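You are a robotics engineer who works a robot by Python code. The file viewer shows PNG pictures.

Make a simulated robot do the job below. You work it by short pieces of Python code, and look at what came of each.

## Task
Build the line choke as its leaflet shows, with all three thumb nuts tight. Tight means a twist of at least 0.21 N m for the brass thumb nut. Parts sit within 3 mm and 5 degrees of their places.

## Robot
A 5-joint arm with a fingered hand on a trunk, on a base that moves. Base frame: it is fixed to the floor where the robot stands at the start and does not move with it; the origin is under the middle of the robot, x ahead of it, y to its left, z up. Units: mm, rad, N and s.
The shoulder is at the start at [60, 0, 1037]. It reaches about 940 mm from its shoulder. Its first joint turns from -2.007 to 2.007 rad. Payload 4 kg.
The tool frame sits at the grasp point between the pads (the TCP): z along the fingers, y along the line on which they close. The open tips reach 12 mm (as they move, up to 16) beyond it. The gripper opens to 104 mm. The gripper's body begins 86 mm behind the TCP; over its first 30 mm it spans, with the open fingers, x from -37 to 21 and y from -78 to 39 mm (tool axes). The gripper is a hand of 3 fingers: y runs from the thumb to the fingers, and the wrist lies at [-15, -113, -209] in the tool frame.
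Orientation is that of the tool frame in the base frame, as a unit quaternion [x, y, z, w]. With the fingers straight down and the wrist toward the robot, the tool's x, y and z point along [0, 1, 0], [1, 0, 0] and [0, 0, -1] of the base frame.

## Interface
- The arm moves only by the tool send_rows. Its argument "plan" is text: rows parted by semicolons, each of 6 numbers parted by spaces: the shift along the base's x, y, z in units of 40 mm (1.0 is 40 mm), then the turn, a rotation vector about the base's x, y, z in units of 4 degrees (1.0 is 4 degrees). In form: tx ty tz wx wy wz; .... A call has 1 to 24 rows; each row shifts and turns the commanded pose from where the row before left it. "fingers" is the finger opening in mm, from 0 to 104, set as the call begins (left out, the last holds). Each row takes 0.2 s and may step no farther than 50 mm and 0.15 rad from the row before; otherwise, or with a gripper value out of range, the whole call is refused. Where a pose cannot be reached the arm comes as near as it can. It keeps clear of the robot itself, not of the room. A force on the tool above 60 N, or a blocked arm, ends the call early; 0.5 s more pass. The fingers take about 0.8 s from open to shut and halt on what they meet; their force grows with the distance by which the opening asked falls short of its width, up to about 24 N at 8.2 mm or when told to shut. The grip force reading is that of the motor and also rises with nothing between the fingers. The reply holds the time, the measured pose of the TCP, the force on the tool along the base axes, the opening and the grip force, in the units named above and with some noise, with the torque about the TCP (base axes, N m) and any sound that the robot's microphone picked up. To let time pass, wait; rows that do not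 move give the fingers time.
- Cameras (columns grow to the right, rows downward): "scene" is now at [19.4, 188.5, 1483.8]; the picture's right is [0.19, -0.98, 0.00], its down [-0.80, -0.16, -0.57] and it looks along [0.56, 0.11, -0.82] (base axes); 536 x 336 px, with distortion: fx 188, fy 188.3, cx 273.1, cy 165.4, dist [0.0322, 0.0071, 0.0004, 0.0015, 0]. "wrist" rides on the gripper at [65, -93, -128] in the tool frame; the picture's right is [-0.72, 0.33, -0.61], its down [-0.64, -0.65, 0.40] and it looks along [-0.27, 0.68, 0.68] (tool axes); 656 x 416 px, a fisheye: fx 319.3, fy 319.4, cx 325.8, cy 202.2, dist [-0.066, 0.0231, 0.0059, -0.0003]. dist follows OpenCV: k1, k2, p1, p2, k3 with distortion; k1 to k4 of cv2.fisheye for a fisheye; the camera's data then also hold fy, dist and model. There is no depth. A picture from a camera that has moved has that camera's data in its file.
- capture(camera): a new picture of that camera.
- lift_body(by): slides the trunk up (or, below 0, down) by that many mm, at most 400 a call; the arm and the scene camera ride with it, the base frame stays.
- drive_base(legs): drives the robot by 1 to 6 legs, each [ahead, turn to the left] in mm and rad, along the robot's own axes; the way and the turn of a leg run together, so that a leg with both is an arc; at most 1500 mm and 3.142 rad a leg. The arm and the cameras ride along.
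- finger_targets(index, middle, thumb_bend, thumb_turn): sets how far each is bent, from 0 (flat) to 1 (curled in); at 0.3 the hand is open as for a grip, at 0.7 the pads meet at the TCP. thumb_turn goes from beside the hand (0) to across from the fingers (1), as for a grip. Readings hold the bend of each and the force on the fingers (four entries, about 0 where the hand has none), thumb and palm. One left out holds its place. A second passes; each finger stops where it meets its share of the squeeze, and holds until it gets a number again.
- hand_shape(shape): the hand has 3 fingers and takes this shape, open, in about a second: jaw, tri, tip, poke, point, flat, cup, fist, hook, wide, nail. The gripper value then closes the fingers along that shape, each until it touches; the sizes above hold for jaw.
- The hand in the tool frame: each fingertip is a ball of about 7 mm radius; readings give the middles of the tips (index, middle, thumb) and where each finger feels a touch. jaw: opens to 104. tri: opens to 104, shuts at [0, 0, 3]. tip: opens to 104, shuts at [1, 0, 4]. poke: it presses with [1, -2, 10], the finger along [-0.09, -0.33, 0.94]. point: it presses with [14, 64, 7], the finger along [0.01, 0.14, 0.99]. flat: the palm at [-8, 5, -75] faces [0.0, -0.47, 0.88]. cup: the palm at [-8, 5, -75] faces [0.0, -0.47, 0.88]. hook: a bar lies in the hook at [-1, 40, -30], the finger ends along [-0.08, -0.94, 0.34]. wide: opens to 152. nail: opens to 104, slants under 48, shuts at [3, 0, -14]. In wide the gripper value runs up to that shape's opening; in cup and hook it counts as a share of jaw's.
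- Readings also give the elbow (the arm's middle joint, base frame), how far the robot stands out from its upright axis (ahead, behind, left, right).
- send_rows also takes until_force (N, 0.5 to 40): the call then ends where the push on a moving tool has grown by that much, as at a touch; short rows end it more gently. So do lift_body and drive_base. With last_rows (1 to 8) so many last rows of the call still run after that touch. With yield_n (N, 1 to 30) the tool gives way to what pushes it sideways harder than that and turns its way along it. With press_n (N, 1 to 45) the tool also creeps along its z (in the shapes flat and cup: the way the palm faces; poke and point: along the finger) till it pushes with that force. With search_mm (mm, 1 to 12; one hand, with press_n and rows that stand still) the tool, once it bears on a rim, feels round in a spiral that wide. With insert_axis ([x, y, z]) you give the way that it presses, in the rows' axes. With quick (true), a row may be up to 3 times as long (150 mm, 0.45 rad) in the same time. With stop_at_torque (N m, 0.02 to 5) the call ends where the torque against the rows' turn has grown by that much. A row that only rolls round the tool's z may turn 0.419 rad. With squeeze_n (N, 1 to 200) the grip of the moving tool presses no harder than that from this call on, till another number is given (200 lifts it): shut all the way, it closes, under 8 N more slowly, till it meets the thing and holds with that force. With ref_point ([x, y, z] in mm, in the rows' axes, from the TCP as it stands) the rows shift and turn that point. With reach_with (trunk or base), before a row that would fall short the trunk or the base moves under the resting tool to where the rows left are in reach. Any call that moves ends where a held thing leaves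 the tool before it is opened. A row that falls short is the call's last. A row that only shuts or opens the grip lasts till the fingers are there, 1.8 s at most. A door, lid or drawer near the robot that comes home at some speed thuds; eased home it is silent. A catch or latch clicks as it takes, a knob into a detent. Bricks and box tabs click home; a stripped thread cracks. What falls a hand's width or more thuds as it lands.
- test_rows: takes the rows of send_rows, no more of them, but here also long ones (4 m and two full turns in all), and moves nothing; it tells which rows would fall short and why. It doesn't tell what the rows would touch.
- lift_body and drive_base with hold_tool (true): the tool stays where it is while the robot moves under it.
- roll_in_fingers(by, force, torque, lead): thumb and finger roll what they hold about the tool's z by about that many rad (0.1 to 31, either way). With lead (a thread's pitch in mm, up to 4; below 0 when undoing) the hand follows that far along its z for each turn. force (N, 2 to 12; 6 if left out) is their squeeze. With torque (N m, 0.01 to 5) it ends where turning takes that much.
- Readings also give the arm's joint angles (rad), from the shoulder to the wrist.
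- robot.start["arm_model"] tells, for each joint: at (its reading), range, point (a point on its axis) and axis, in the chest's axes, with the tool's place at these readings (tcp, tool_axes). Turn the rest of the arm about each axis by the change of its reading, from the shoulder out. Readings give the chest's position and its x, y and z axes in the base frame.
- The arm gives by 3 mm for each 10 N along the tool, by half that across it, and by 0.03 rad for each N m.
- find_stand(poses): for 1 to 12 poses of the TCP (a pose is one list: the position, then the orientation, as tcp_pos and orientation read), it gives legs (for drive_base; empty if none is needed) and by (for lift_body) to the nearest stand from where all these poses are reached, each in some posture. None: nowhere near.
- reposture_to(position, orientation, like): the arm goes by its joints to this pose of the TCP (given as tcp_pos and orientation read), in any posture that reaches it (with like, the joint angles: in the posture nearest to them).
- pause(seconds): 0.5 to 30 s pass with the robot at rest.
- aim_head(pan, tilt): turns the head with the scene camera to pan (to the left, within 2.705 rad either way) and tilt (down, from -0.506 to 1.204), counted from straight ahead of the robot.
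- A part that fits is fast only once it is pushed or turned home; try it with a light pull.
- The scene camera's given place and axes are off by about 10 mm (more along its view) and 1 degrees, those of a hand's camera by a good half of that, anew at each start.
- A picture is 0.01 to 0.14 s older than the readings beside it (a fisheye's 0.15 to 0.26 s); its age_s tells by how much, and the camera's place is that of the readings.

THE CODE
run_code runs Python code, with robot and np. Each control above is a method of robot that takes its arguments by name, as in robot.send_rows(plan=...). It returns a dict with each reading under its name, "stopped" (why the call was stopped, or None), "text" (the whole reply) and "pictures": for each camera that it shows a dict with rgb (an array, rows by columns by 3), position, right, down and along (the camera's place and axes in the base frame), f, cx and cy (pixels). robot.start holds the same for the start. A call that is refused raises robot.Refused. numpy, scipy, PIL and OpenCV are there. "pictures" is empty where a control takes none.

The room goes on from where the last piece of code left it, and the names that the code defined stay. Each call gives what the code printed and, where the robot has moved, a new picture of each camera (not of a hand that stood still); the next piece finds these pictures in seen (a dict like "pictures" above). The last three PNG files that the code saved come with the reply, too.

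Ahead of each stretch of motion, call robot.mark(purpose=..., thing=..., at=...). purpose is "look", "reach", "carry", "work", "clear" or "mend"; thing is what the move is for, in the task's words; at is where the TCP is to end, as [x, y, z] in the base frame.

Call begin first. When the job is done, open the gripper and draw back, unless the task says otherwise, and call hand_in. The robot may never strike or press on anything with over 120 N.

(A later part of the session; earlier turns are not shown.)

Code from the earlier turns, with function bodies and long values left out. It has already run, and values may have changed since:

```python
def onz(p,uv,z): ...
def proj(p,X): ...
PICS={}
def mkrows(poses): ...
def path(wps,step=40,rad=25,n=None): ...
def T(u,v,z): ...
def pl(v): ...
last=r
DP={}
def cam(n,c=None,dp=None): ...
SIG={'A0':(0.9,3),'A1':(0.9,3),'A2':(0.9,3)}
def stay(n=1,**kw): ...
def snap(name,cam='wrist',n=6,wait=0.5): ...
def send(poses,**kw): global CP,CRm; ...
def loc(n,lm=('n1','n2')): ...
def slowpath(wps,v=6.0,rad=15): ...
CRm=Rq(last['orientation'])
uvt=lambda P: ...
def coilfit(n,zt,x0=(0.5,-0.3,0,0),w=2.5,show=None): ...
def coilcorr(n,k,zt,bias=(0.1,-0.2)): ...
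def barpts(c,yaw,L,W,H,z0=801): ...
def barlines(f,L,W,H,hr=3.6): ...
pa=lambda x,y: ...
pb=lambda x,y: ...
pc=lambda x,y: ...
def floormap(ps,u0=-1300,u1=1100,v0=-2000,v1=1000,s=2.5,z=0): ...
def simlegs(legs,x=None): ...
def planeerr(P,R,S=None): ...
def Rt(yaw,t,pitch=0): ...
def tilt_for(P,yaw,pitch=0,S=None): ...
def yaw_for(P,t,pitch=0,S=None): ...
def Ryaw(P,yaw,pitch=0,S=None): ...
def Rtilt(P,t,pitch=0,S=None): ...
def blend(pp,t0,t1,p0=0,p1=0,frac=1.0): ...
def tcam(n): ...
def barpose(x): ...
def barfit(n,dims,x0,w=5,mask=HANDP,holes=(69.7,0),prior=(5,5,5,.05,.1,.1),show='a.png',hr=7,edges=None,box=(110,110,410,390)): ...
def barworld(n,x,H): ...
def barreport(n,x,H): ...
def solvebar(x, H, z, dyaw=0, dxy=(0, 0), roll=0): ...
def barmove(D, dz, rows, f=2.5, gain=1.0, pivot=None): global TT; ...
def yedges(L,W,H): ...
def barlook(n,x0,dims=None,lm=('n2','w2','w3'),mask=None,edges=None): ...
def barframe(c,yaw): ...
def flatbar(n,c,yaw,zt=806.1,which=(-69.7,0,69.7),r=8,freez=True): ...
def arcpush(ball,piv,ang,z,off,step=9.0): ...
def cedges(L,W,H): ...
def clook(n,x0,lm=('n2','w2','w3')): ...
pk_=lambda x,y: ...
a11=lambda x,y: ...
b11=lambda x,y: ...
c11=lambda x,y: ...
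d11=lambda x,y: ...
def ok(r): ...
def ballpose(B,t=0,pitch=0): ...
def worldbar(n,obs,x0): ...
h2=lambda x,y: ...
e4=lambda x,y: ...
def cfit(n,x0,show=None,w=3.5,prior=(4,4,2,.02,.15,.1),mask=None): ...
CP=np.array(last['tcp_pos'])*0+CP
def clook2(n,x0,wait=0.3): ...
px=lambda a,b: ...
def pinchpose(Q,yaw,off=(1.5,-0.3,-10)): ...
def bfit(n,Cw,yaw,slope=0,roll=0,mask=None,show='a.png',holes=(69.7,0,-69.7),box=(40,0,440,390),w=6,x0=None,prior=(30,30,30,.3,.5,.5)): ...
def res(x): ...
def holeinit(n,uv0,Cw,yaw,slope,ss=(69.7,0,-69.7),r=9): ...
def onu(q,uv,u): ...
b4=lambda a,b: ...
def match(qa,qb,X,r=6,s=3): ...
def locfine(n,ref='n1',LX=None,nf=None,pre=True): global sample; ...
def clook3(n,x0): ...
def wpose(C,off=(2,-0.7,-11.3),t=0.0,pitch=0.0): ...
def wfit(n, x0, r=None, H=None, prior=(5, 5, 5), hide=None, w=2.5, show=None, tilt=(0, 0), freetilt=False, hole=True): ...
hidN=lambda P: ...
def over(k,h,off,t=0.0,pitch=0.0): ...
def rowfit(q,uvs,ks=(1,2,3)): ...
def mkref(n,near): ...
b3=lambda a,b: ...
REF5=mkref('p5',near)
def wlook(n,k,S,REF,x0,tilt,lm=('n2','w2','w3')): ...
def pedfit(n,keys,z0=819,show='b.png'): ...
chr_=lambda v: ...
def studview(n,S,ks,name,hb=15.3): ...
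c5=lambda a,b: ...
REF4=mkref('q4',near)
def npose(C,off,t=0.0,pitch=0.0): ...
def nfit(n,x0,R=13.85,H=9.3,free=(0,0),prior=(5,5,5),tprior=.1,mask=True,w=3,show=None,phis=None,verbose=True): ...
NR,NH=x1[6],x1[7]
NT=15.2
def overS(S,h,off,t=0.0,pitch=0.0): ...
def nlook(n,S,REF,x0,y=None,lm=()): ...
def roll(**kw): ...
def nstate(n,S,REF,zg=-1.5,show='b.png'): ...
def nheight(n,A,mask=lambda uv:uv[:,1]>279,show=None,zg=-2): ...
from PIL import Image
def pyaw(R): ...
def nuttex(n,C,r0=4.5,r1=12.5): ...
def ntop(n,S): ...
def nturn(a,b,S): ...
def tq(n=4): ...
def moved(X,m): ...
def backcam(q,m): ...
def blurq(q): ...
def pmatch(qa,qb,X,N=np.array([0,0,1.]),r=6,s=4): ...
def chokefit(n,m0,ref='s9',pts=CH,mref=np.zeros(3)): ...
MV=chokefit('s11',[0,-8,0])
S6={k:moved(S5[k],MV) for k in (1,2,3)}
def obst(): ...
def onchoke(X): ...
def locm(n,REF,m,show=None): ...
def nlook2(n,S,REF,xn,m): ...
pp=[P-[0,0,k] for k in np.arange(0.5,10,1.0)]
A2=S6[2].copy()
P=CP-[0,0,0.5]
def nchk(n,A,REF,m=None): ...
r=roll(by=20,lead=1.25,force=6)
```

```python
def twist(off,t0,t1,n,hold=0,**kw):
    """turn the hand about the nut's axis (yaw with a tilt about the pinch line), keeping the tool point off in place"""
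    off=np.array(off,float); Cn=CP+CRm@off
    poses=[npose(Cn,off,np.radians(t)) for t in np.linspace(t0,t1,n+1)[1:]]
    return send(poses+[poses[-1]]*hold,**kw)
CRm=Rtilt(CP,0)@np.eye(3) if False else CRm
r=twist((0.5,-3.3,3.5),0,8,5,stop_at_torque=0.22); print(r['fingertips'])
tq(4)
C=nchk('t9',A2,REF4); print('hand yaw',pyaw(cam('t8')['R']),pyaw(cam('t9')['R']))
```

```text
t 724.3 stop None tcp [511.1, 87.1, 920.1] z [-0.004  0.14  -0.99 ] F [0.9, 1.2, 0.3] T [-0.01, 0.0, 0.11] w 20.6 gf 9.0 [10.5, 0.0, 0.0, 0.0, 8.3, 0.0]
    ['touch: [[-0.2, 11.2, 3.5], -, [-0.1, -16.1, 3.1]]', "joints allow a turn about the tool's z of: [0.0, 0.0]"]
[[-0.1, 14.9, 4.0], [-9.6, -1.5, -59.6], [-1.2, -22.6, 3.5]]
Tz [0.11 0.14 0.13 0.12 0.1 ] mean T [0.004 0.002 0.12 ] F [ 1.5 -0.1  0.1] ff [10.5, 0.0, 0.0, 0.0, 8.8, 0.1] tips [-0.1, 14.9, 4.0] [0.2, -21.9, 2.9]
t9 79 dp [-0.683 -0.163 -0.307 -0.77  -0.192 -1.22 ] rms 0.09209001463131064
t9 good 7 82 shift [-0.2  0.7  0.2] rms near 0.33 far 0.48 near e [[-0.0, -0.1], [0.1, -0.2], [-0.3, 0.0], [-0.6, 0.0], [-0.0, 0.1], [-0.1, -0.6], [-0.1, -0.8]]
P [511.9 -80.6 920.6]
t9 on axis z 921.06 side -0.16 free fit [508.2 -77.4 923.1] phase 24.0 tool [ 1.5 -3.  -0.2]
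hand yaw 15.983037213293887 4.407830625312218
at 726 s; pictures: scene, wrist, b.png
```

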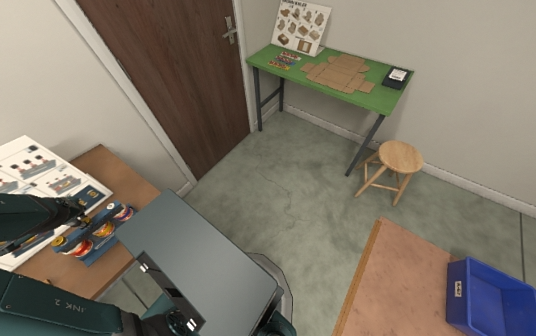

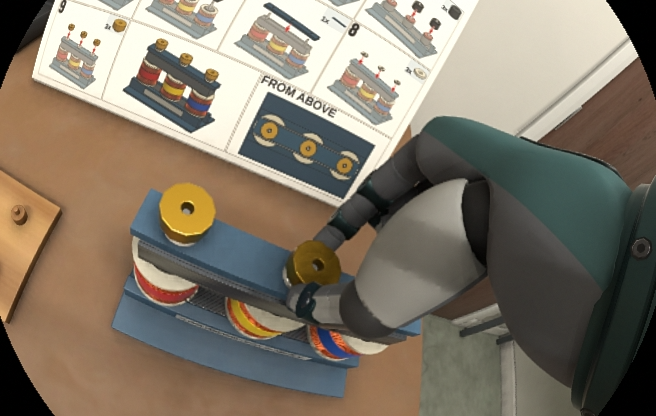

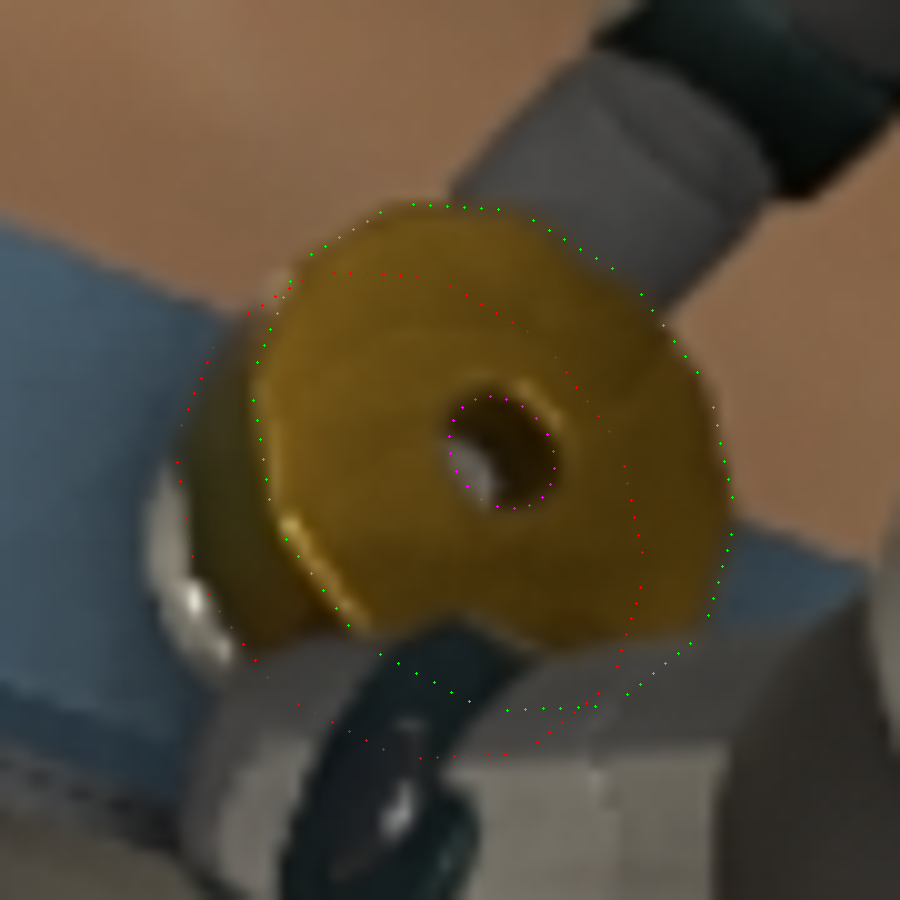

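```python
r=twist((0.5,-3.3,3.5),8,15,5,stop_at_torque=0.2); print(r['fingertips'])
tq(4)
C=nchk('t10',A2,REF4); print('hand yaw',pyaw(cam('t9')['R']),pyaw(cam('t10')['R']))
```

```text
t 727.6 stop None tcp [510.4, 85.8, 921.0] z [ 0.023  0.261 -0.965] F [3.1, 1.4, -0.3] T [0.02, -0.04, 0.21] w 21.1 gf 8.7 [11.3, 0.0, 0.1, 0.0, 8.6, 0.0]
    ['touch: [[-0.1, 10.8, 4.1], -, [2.5, -15.8, 2.9]]', "joints allow a turn about the tool's z of: [0.0, 0.0]"]
[[-0.1, 14.9, 4.0], [-9.6, -1.5, -59.6], [0.3, -21.7, 2.8]]
Tz [0.21 0.13 0.18 0.14 0.13] mean T [ 0.    -0.02   0.158] F [ 1.4  0.5 -0.4] ff [9.9, 0.1, 0.1, 0.1, 9.3, 0.0] tips [-0.1, 14.9, 4.0] [0.3, -21.7, 2.8]
t10 80 dp [-0.429  1.123  0.203  0.085 -0.405 -0.483] rms 0.09552719335720708
t10 good 7 18 shift [-0.2  1.4  0.1] rms near 0.56 far 1.53 near e [[0.8, -0.8], [-0.9, 0.4], [0.2, 0.3], [-0.0, -0.0], [-0.1, 0.0], [0.0, -0.0], [-0.1, -1.4]]
P [511.4 -80.5 920.3]
t10 on axis z 919.81 side 0.29 free fit [508.4 -77.  922.2] phase 19.4 tool [ 1.3 -2.5  0.8]
hand yaw 4.407830625312218 -4.969528488658464
at 730 s; pictures: scene, wrist, b.png
```

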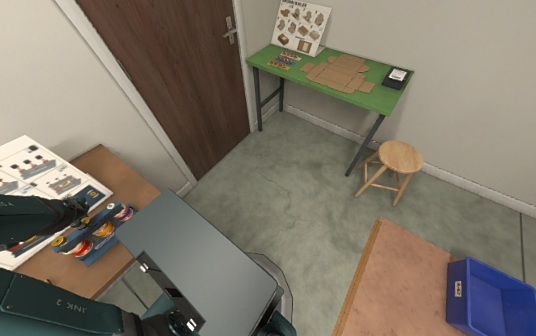

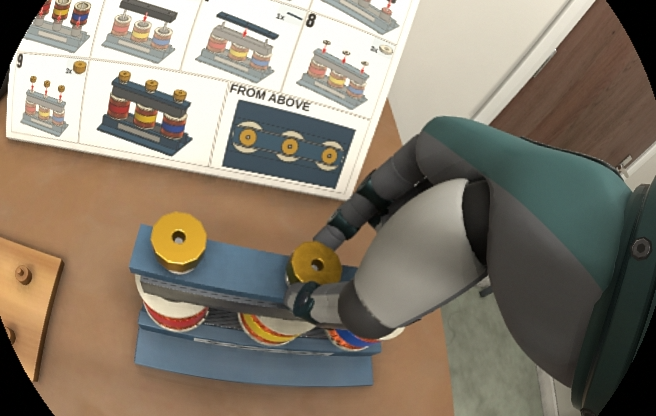

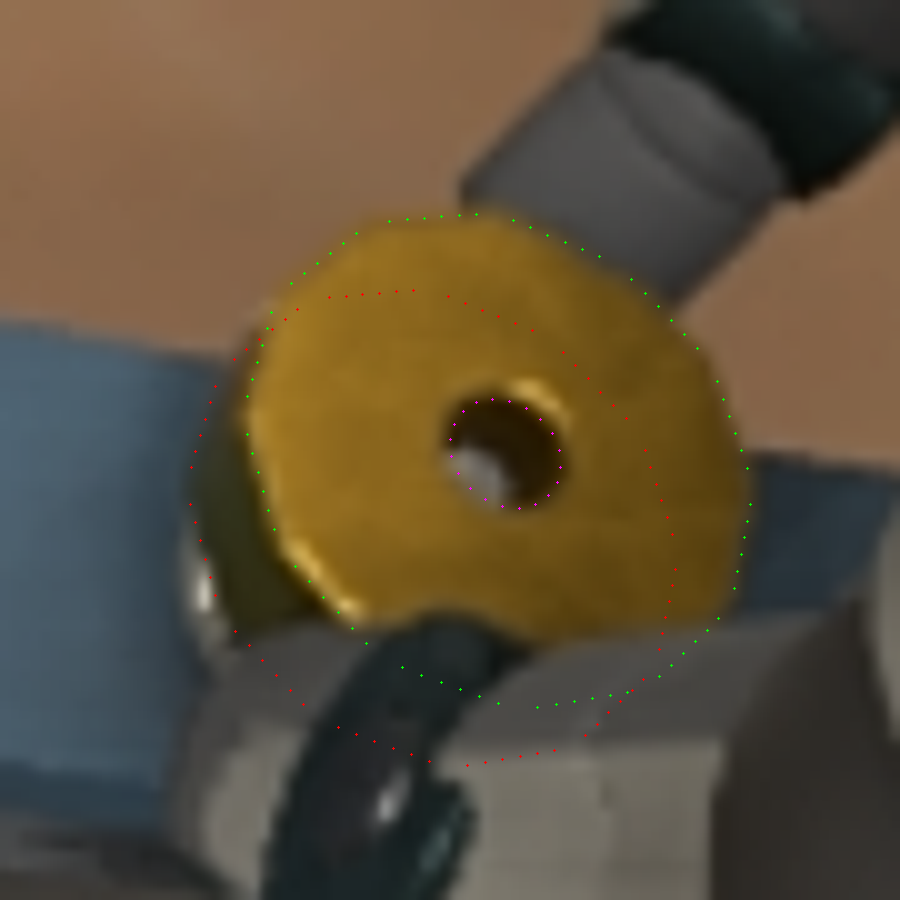

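```python
Cn3=T(397,-153.5,815.3)
P,R=npose(Cn3,(0.3,-1.2,-1.5)); print(uvt(P))
robot.mark(purpose='clear',thing='brass thumb nut',at=(CP+[0,0,20]).tolist())
ok(stay(2,fingers=38))
robot.mark(purpose='reach',thing='brass thumb nut',at=P.tolist())
pp=path([np.r_[CP[:2],944],np.r_[P[:2],944]-[0,0,12],np.r_[P[:2],842]],step=22,rad=22); pp+=[pp[-1]]
print([uvt(p).tolist() for p in pp])
ts=np.radians(15)*np.clip(1-(np.arange(len(pp))-0.0)/6,0,1)
poses=[(p,Rtilt(p,t)) for p,t in zip(pp,ts)]
print(robot.test_rows(plan=mkrows(poses))['text'])
ok(send(poses))
SIG['u1']=(1.5,4.0); snap('u1'); DP['u1']=np.zeros(6); q=cam('u1')
print(proj(q,Cn3))
```

```text
[ 398.1 -154.1  813.8]
t 731.6 stop None tcp [510.8, 85.6, 920.5] z [ 0.022  0.257 -0.966] F [1.1, -0.1, 0.0] T [-0.02, 0.0, 0.02] w 38.8 gf 0.1 [0.0, 0.0, 0.0, 0.0, 0.0, 0.0]
    ['mean force: [-0.03, 0.11, -0.26]', "joints allow a turn about the tool's z of: [0.0, 0.0]"]
[[511.2, -83.5, 929.5], [500.6, -90.1, 942.1], [483.3, -100.9, 941.0], [466.1, -111.6, 939.2], [448.9, -122.4, 937.4], [431.7, -133.1, 935.6], [414.5, -143.9, 933.6], [400.5, -152.6, 923.1], [398.1, -154.1, 903.1], [398.1, -154.1, 882.8], [398.1, -154.1, 862.4], [398.1, -154.1, 848.8], [398.1, -154.1, 842.0], [398.1, -154.1, 842.0]]
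every row is in reach
fingertips at the last pose, as now bent (base frame): [[453.0, -15.0, 839.0], [423.0, -26.0, 891.0], [400.0, -19.0, 840.0]]
t 734.7 stop None tcp [428.0, -17.6, 843.3] z [ 0.006  0.003 -1.   ] F [-0.8, 0.8, 0.1] T [-0.04, -0.01, -0.04] w 39.2 gf 0.0 [0.0, 0.0, 0.0, 0.0, 0.0, 0.0]
    ["joints allow a turn about the tool's z of: [0.0, 0.0]"]
[290.669 278.485]
at 735 s; pictures: scene, wrist
```

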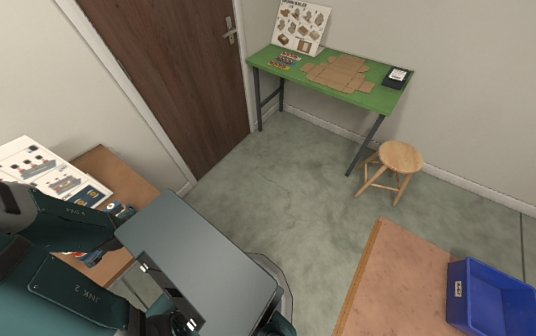

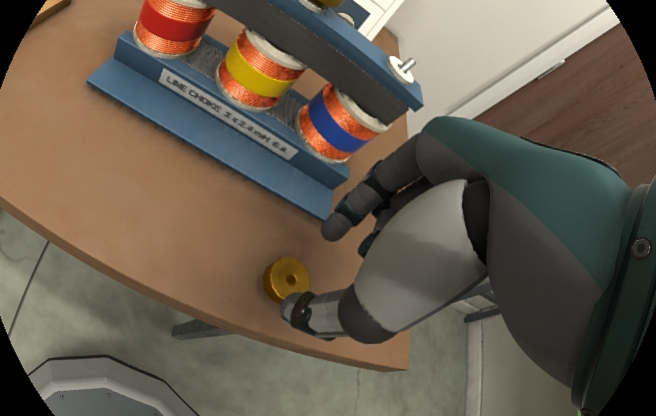

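```python
x,N=nfit('u1',q['R'].T@(Cn3-q['P']),NR,NH,prior=(3,3,3),tprior=.002,show='a.png',mask=lambda uv:uv[:,1]>291,w=4)
Cf=q['P']+q['R']@x[:3]; Cp=onz(q,proj(tcam('u1'),x[:3]),815.3); print(uvt(Cf),uvt(Cp),uvt(q['P']),uvt(CP))
Image.fromarray(PICS['u1']['rgb'][0:130,280:440]).resize((1120,910),Image.LANCZOS).save('c.png')
```

```text
u1 nut [ 0.26 -3.49 27.43] phase 22.4 tilt [0. 0.] R,H [13.87  8.92] res 0.13 68
[ 396.6 -153.3  815.4] [ 396.6 -153.4  815.3] [ 399.7 -154.5  842.8] [ 398.1 -154.1  842. ]
at 735 s; pictures: a.png, c.png
```

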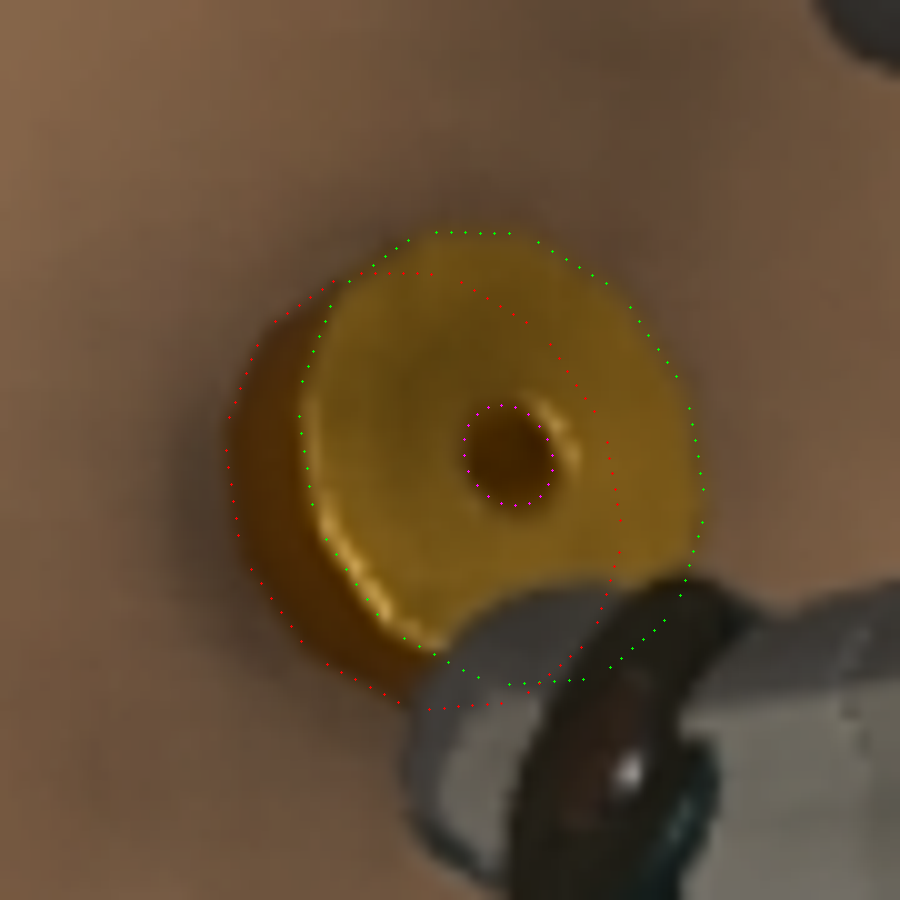

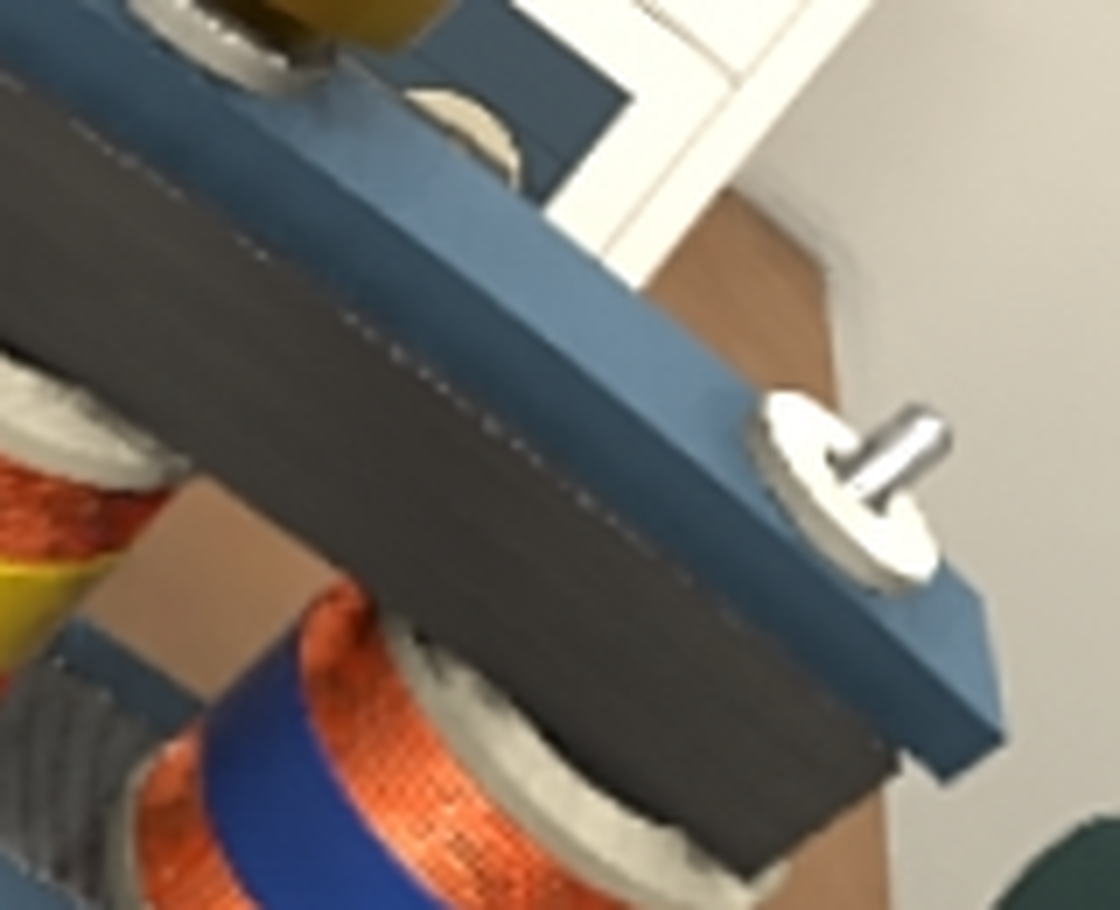

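```python
d=q['R']@(x[:3]-np.array([0.3,-1.6,-1.5])); P=CP+d+[0,0,0.4]; print(uvt(P))
pp=slowpath([P+[0,0,14],P],v=5,rad=6); pp+=[pp[-1]]
r=ok(send(blend(pp,0,0),until_force=4))
snap('u2'); DP['u2']=np.zeros(6)
x,N=nfit('u2',np.array([0.3,-1.6,-1.5]),NR,NH,prior=(3,3,3),tprior=.002,show='b.png',mask=lambda uv:uv[:,1]>286,w=4)
```

```text
[ 396.4 -153.7  813.5]
t 736.7 stop None tcp [425.9, -15.5, 813.8] z [ 0.004  0.004 -1.   ] F [0.1, 0.9, 0.0] T [0.03, 0.01, -0.03] w 39.2 gf 0.0 [0.0, 0.0, 0.0, 0.0, 0.0, 0.0]
    ["joints allow a turn about the tool's z of: [0.0, 0.0]"]
u2 nut [-0.49 -1.19 -1.45] phase 21.0 tilt [0.  0.1] R,H [13.87  8.92] res 0.19 85
at 737 s; pictures: scene, wrist, b.png
```

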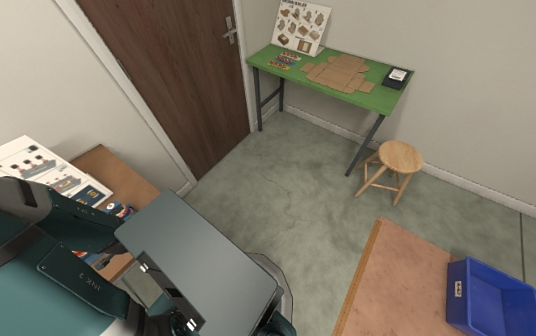

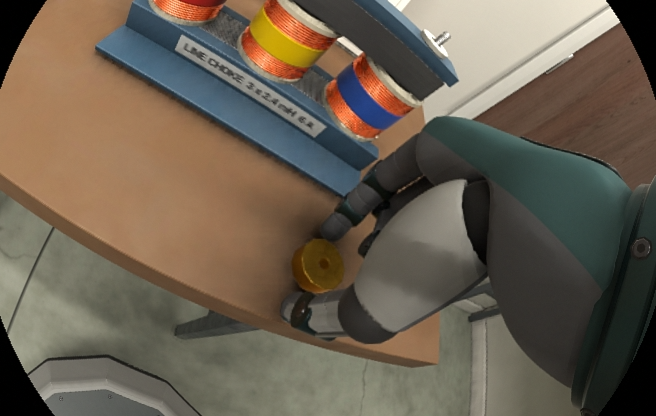

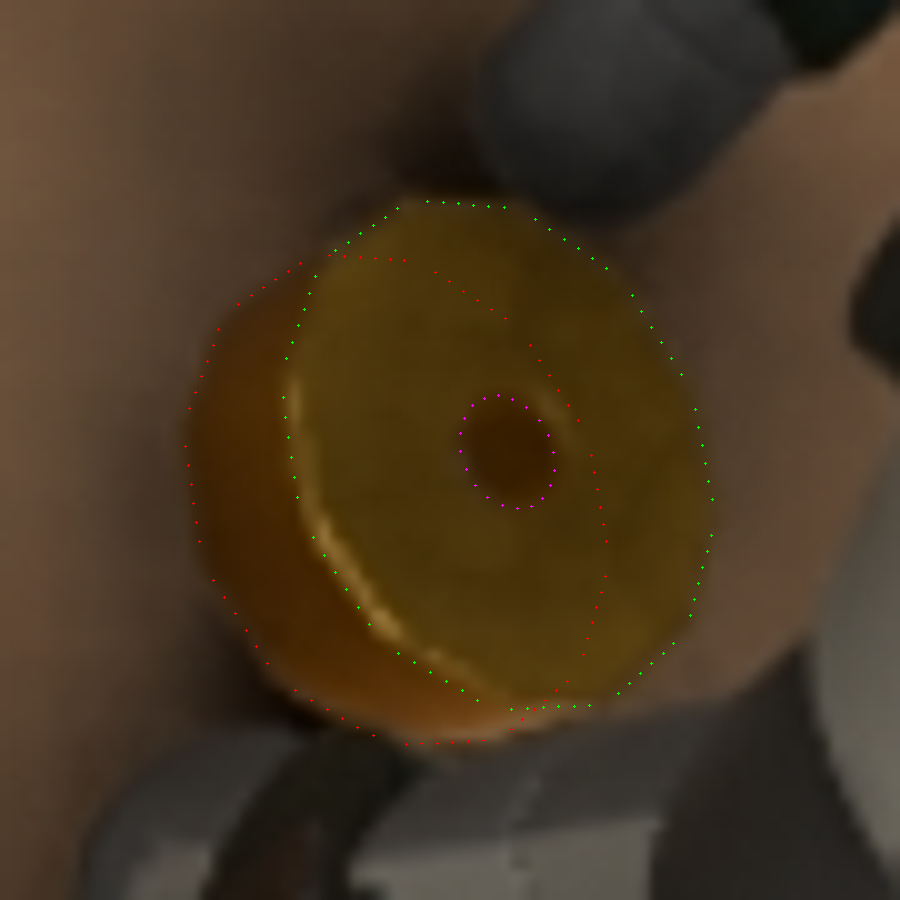

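```python
ok(stay(6,fingers=19,squeeze_n=9))
robot.mark(purpose='carry',thing='brass thumb nut',at=(S6[3]+[0,0,14]).tolist())
pp=slowpath([CP+[0,0,32]],v=8); ok(send(blend(pp,0,0))); print(last['fingertips'])
snap('u3'); DP['u3']=np.zeros(6)
x,N=nfit('u3',np.array([0.0,-1.6,-1.4]),NR,NH,prior=(3,.5,3),tprior=.05,show='b.png',w=4)
```

```text
t 738.9 stop None tcp [425.7, -15.6, 813.8] z [ 0.004  0.004 -1.   ] F [0.2, -0.1, 0.7] T [0.02, -0.01, 0.01] w 23.5 gf 8.8 [8.0, 0.0, 0.0, 0.0, 7.9, 0.0]
    ['mean force: [-0.1, 0.03, 0.31]', 'touch: [[0.0, 11.9, 3.2], -, [1.1, -15.4, 2.9]]', "joints allow a turn about the tool's z of: [0.0, 0.0]"]
t 740.7 stop None tcp [426.0, -17.0, 845.7] z [ 0.006  0.003 -1.   ] F [-0.2, 0.0, -0.9] T [0.0, 0.0, -0.02] w 23.5 gf 9.0 [7.9, 0.0, 0.0, 0.0, 7.8, 0.0]
    ['touch: [[-0.2, 12.5, 3.3], -, [1.2, -14.8, 3.3]]', "joints allow a turn about the tool's z of: [0.0, 0.0]"]
[[0.2, 17.4, 3.8], [-8.7, -3.1, -58.0], [-0.6, -20.2, 3.5]]
u3 nut [-0.62 -1.95 -1.91] phase 18.0 tilt [0.  1.4] R,H [13.87  8.92] res 0.18 66
at 741 s; pictures: scene, wrist, b.png
```

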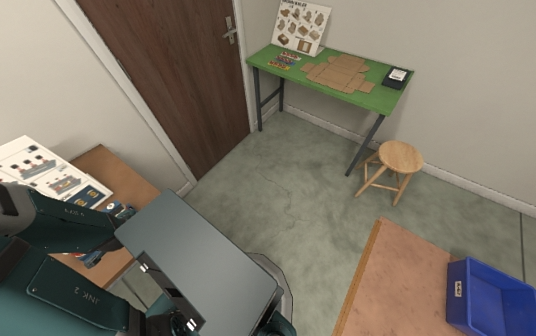

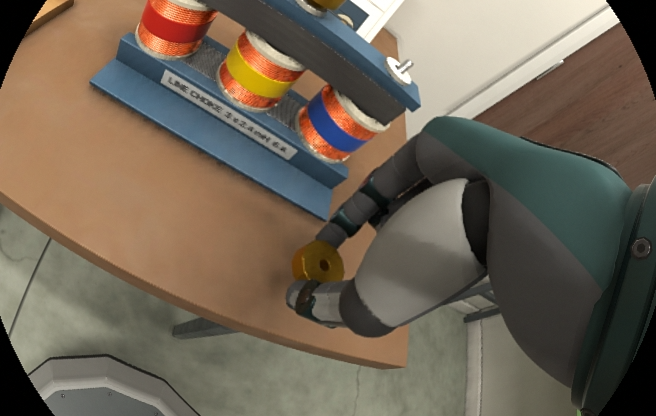

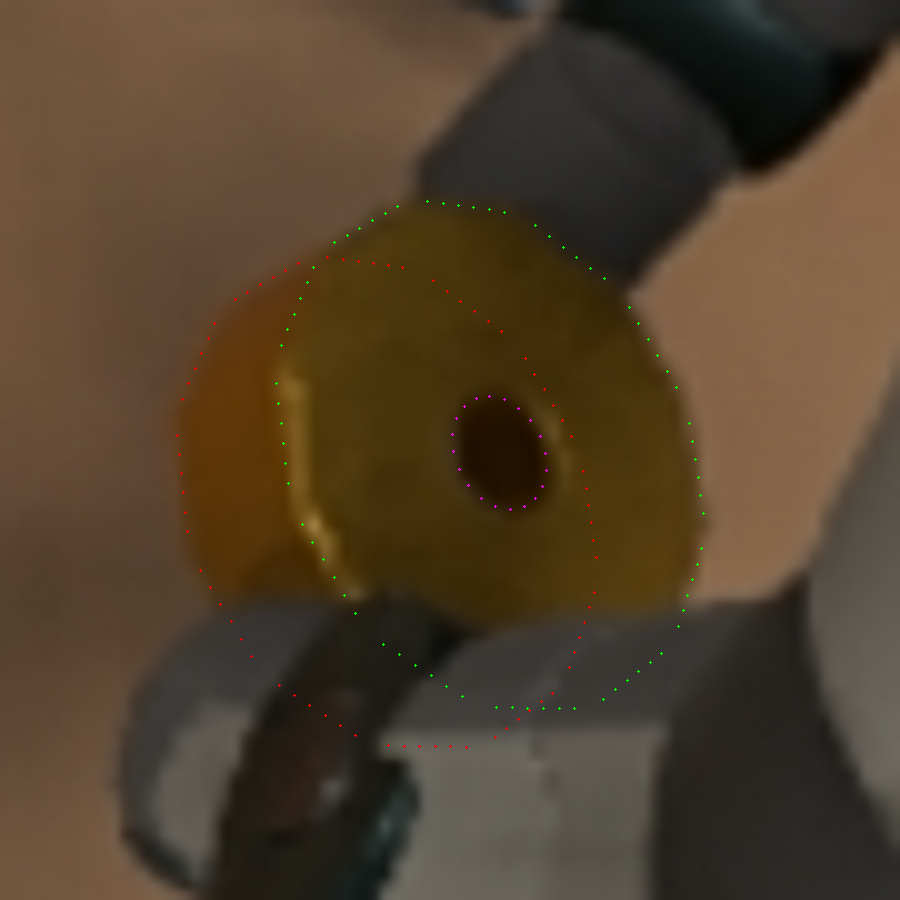

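```python
xn=np.array([-0.75,-1.7,-1.6]); NB=xn+[0,0,NT]
P,R=overS(S6[3],3.0,NB); P=P-T(-0.4,0.7,-0.5); print(uvt(P))
pp=path([np.r_[CP[:2],944],np.r_[P[:2],944],P],step=16,rad=22); pp+=[pp[-1]]*2
print([uvt(p).tolist() for p in pp])
ok(send(blend(pp,0,0))); print(last['fingertips'])
x,g=nlook2('u4',S6[3],REF5,xn,MV)
```

```text
[ 510.5 -148.3  933.9]
[[396.4, -153.7, 853.3], [396.4, -153.7, 868.9], [396.4, -153.7, 884.6], [396.4, -153.7, 900.2], [396.4, -153.7, 915.8], [397.7, -153.6, 931.3], [408.0, -153.1, 942.3], [423.5, -152.4, 944.0], [439.1, -151.6, 944.0], [454.7, -150.9, 944.0], [470.3, -150.2, 944.0], [485.9, -149.4, 944.0], [501.5, -148.7, 943.3], [510.4, -148.3, 939.1], [510.5, -148.3, 933.9], [510.5, -148.3, 933.9], [510.5, -148.3, 933.9]]
t 744.2 stop None tcp [531.3, 24.5, 934.6] z [ 0.004  0.002 -1.   ] F [-0.1, -0.4, -0.2] T [0.0, 0.02, -0.02] w 23.5 gf 8.6 [7.8, 0.1, 0.0, 0.0, 7.9, 0.0]
    ['mean force: [0.11, 0.1, -0.47]', 'touch: [[0.6, 12.0, 3.9], -, [1.5, -14.9, 2.6]]', "joints allow a turn about the tool's z of: [0.0, 0.0]"]
[[0.2, 17.4, 3.8], [-8.7, -3.1, -58.0], [-0.6, -20.2, 3.5]]
u4 44 dp [ 0.119  0.848 -0.149  0.172  0.829  0.708] rms 0.11035228680858801
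u4 good 7 44 shift [-0.2  0.3  0.6] rms near 0.46 far 0.13 near e [[-0.1, 0.0], [-0.0, -0.2], [-0.2, -0.6], [0.0, -1.4], [-0.1, -0.3], [0.3, 0.3], [0.7, 0.1]]
P leaflet [ 511.4 -146.8  933.8] P fine [ 511.2 -146.4  934.4] CP [ 510.5 -148.3  933.9]
u4 nut [-0.7  -1.7  -1.59] phase 16.0 tilt [0.2 1.8] R,H [13.87  8.92] res 0.20 66
to go [-0.6 -1.2 -4. ]
at 744 s; pictures: scene, wrist, b.png, a.png
```

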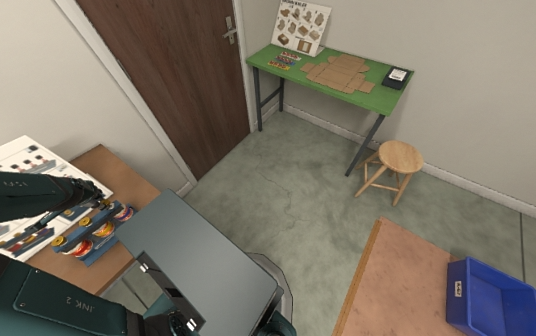

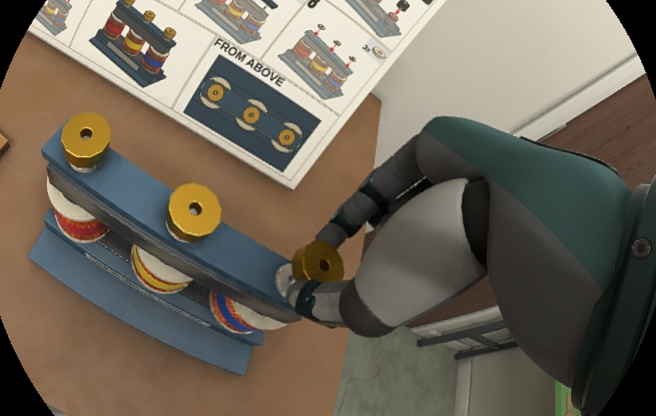

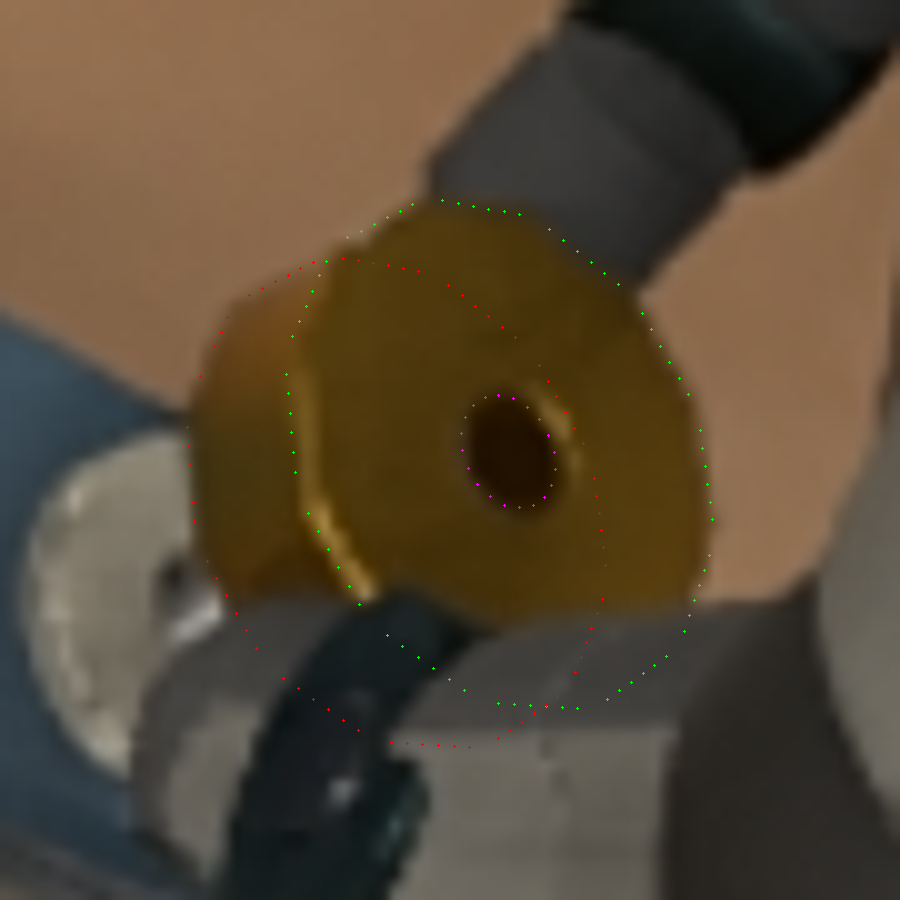

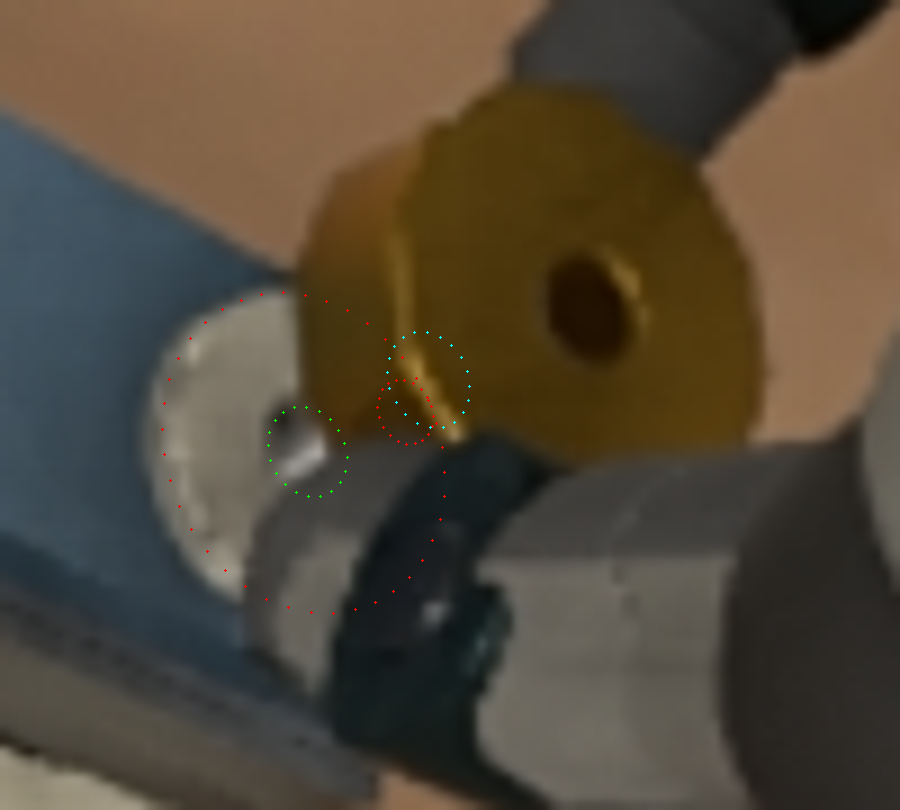

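```python
P=CP+T(-0.7,-1.2,-2.0); ok(send([(P,Rtilt(P,0))]*3))
x,g=nlook2('u5',S6[3],REF5,xn,MV)
```

```text
t 744.9 stop None tcp [531.7, 24.1, 932.1] z [ 0.004  0.002 -1.   ] F [-0.5, 0.5, -0.2] T [0.03, 0.01, 0.01] w 23.5 gf 8.9 [7.8, 0.1, 0.0, 0.0, 7.9, 0.1]
    ['mean force: [-0.08, 0.22, -0.57]', 'touch: [[-0.5, 12.4, 4.2], -, [0.1, -14.9, 3.4]]', "joints allow a turn about the tool's z of: [0.0, 0.0]"]
u5 42 dp [-0.331  0.569 -0.088  0.314  0.365  0.151] rms 0.093492504565912
u5 good 8 44 shift [-0.3  0.3  0.7] rms near 0.49 far 0.11 near e [[-0.2, -0.0], [-0.0, -0.3], [-0.6, -0.8], [-0.5, -1.3], [-0.1, -0.2], [0.5, 0.4], [0.6, 0.1], [0.1, 0.3]]
P leaflet [ 510.7 -147.5  931.7] P fine [ 510.4 -147.1  932.4] CP [ 509.8 -149.5  931.9]
u5 nut [-0.72 -1.7  -1.5 ] phase 17.0 tilt [0.2 1.4] R,H [13.87  8.92] res 0.18 64
to go [ 0.  -0.5 -1.9]
at 745 s; pictures: scene, wrist, b.png, a.png
```

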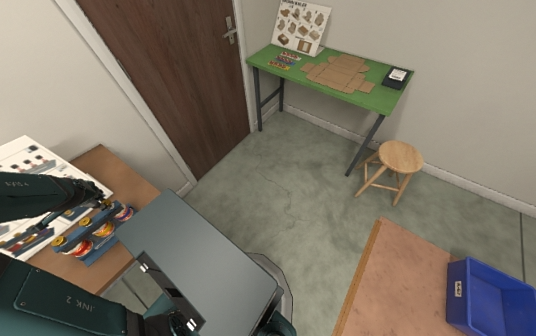

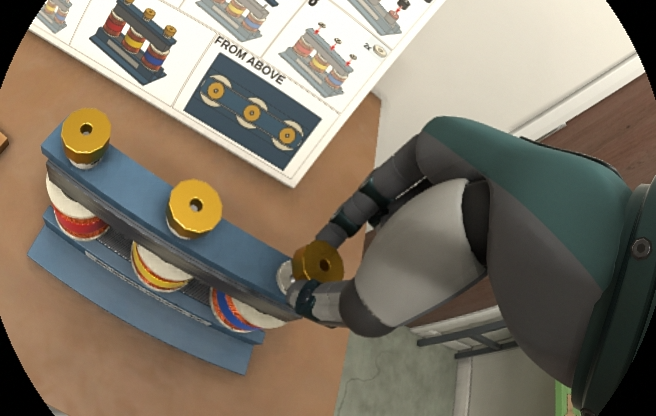

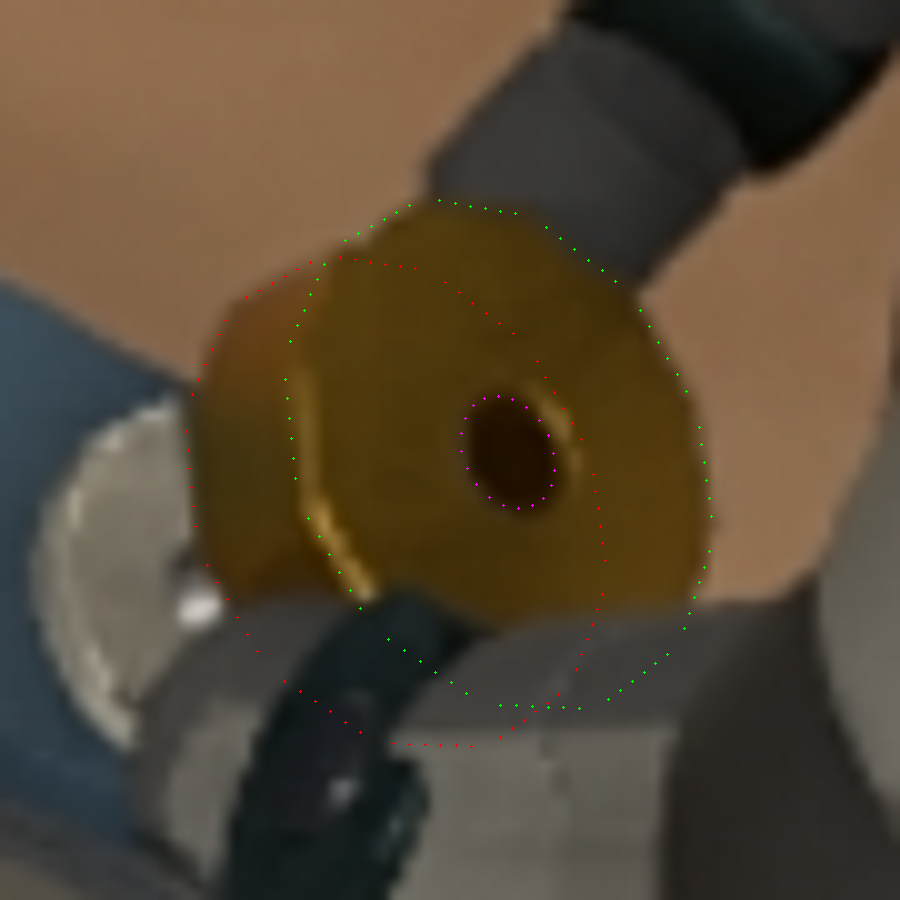

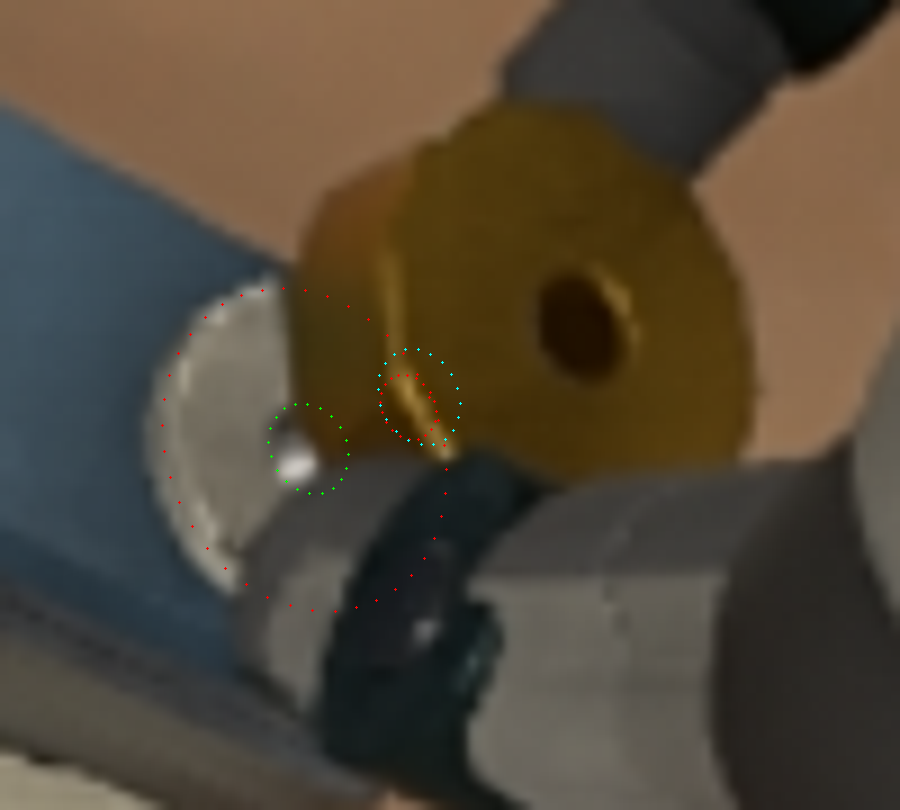

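```python
P=CP+T(0.0,-0.4,0)
pp=[P-[0,0,k] for k in np.arange(0.5,10,1.0)]
r=send(blend(pp,0,0),until_force=2.5); print(r['fingertips'])
A3=S6[3].copy(); C=nchk('u6',A3,REF5)
```

```text
t 747.4 stop None tcp [531.0, 23.8, 924.9] z [ 0.004  0.002 -1.   ] F [-0.1, -0.3, 2.6] T [-0.01, 0.02, 0.04] w 21.0 gf 7.1 [6.5, 0.0, 0.0, 0.0, 6.6, 0.1]
    ['touch: [[0.7, 12.0, 3.3], -, [0.3, -16.2, 2.4]]', "joints allow a turn about the tool's z of: [0.0, 0.0]"]
[[0.0, 14.6, 3.0], [-8.3, -1.5, -58.3], [-0.6, -20.2, 3.5]]
u6 38 dp [-0.222  0.584 -0.217 -0.096 -0.016 -0.441] rms 0.1535161251826534
u6 good 8 43 shift [-0.1  0.1  0.5] rms near 0.47 far 0.14 near e [[-0.4, 0.0], [-0.1, -0.4], [-0.8, -0.6], [-1.1, -0.8], [-0.1, -0.4], [0.1, 0.4], [0.0, 0.3], [0.1, -0.1]]
P [ 510.9 -148.2  924.9]
u6 on axis z 926.74 side -0.72 free fit [ 506.7 -147.4  928.4] phase 27.4 tool [-0.9 -3.1 -1.9]
at 747 s; pictures: scene, wrist, b.png
```

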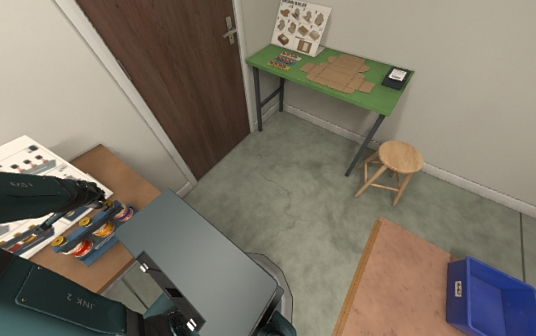

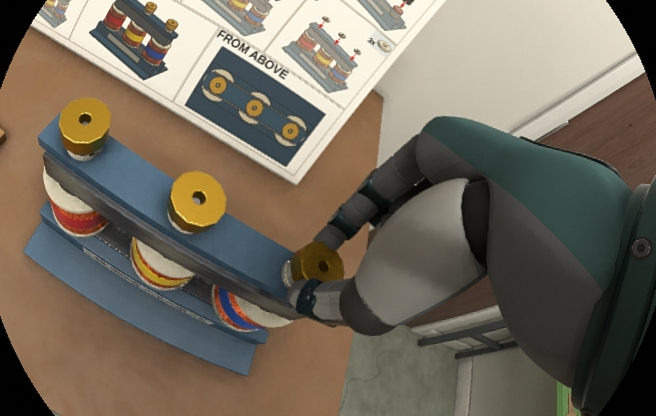

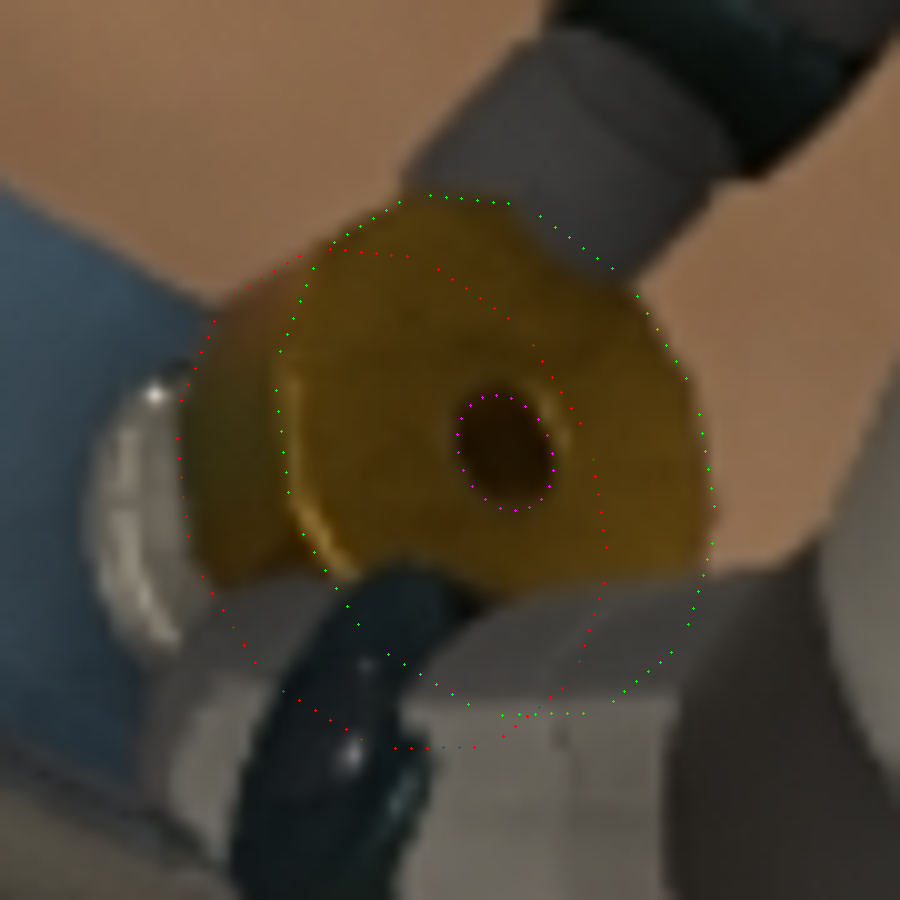

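```python
robot.mark(purpose='work',thing='brass thumb nut',at=(CP-[0,0,3]).tolist())
r=roll(by=6.28,lead=1.25,force=6)
C=nchk('u7',A3,REF5)
```

```text
t 766.0 stop None tcp [531.9, 22.9, 921.9] z [ 0.004  0.002 -1.   ] F [-0.8, -0.8, -0.4] T [-0.01, -0.02, -0.01] w 28.2 gf 0.0 [0.0, 0.1, 0.1, 0.0, 0.0, 0.1]
    ['fingers rolled: 6.283', 'strokes: 9']
None [[4.7, 19.0, 4.5], [-7.9, -3.4, -49.5], [-4.8, -22.9, 2.4]]
u7 37 dp [ 0.039  1.037  0.19  -0.229 -0.312  0.929] rms 0.10112478006818092
u7 good 9 42 shift [-0.1  0.1  0.5] rms near 0.47 far 0.41 near e [[-0.2, 0.1], [-0.0, -0.3], [-0.6, -0.8], [-1.1, -0.7], [-0.1, -0.4], [0.1, 0.1], [0.1, 0.0], [0.4, 0.1], [-0.3, -0.8]]
P [ 510.4 -148.7  922.7]
u7 on axis z 925.23 side -0.55 free fit [ 506.8 -147.3  926.9] phase 11.3 tool [-0.2 -2.6 -2.5]
at 766 s; pictures: scene, wrist, b.png
```

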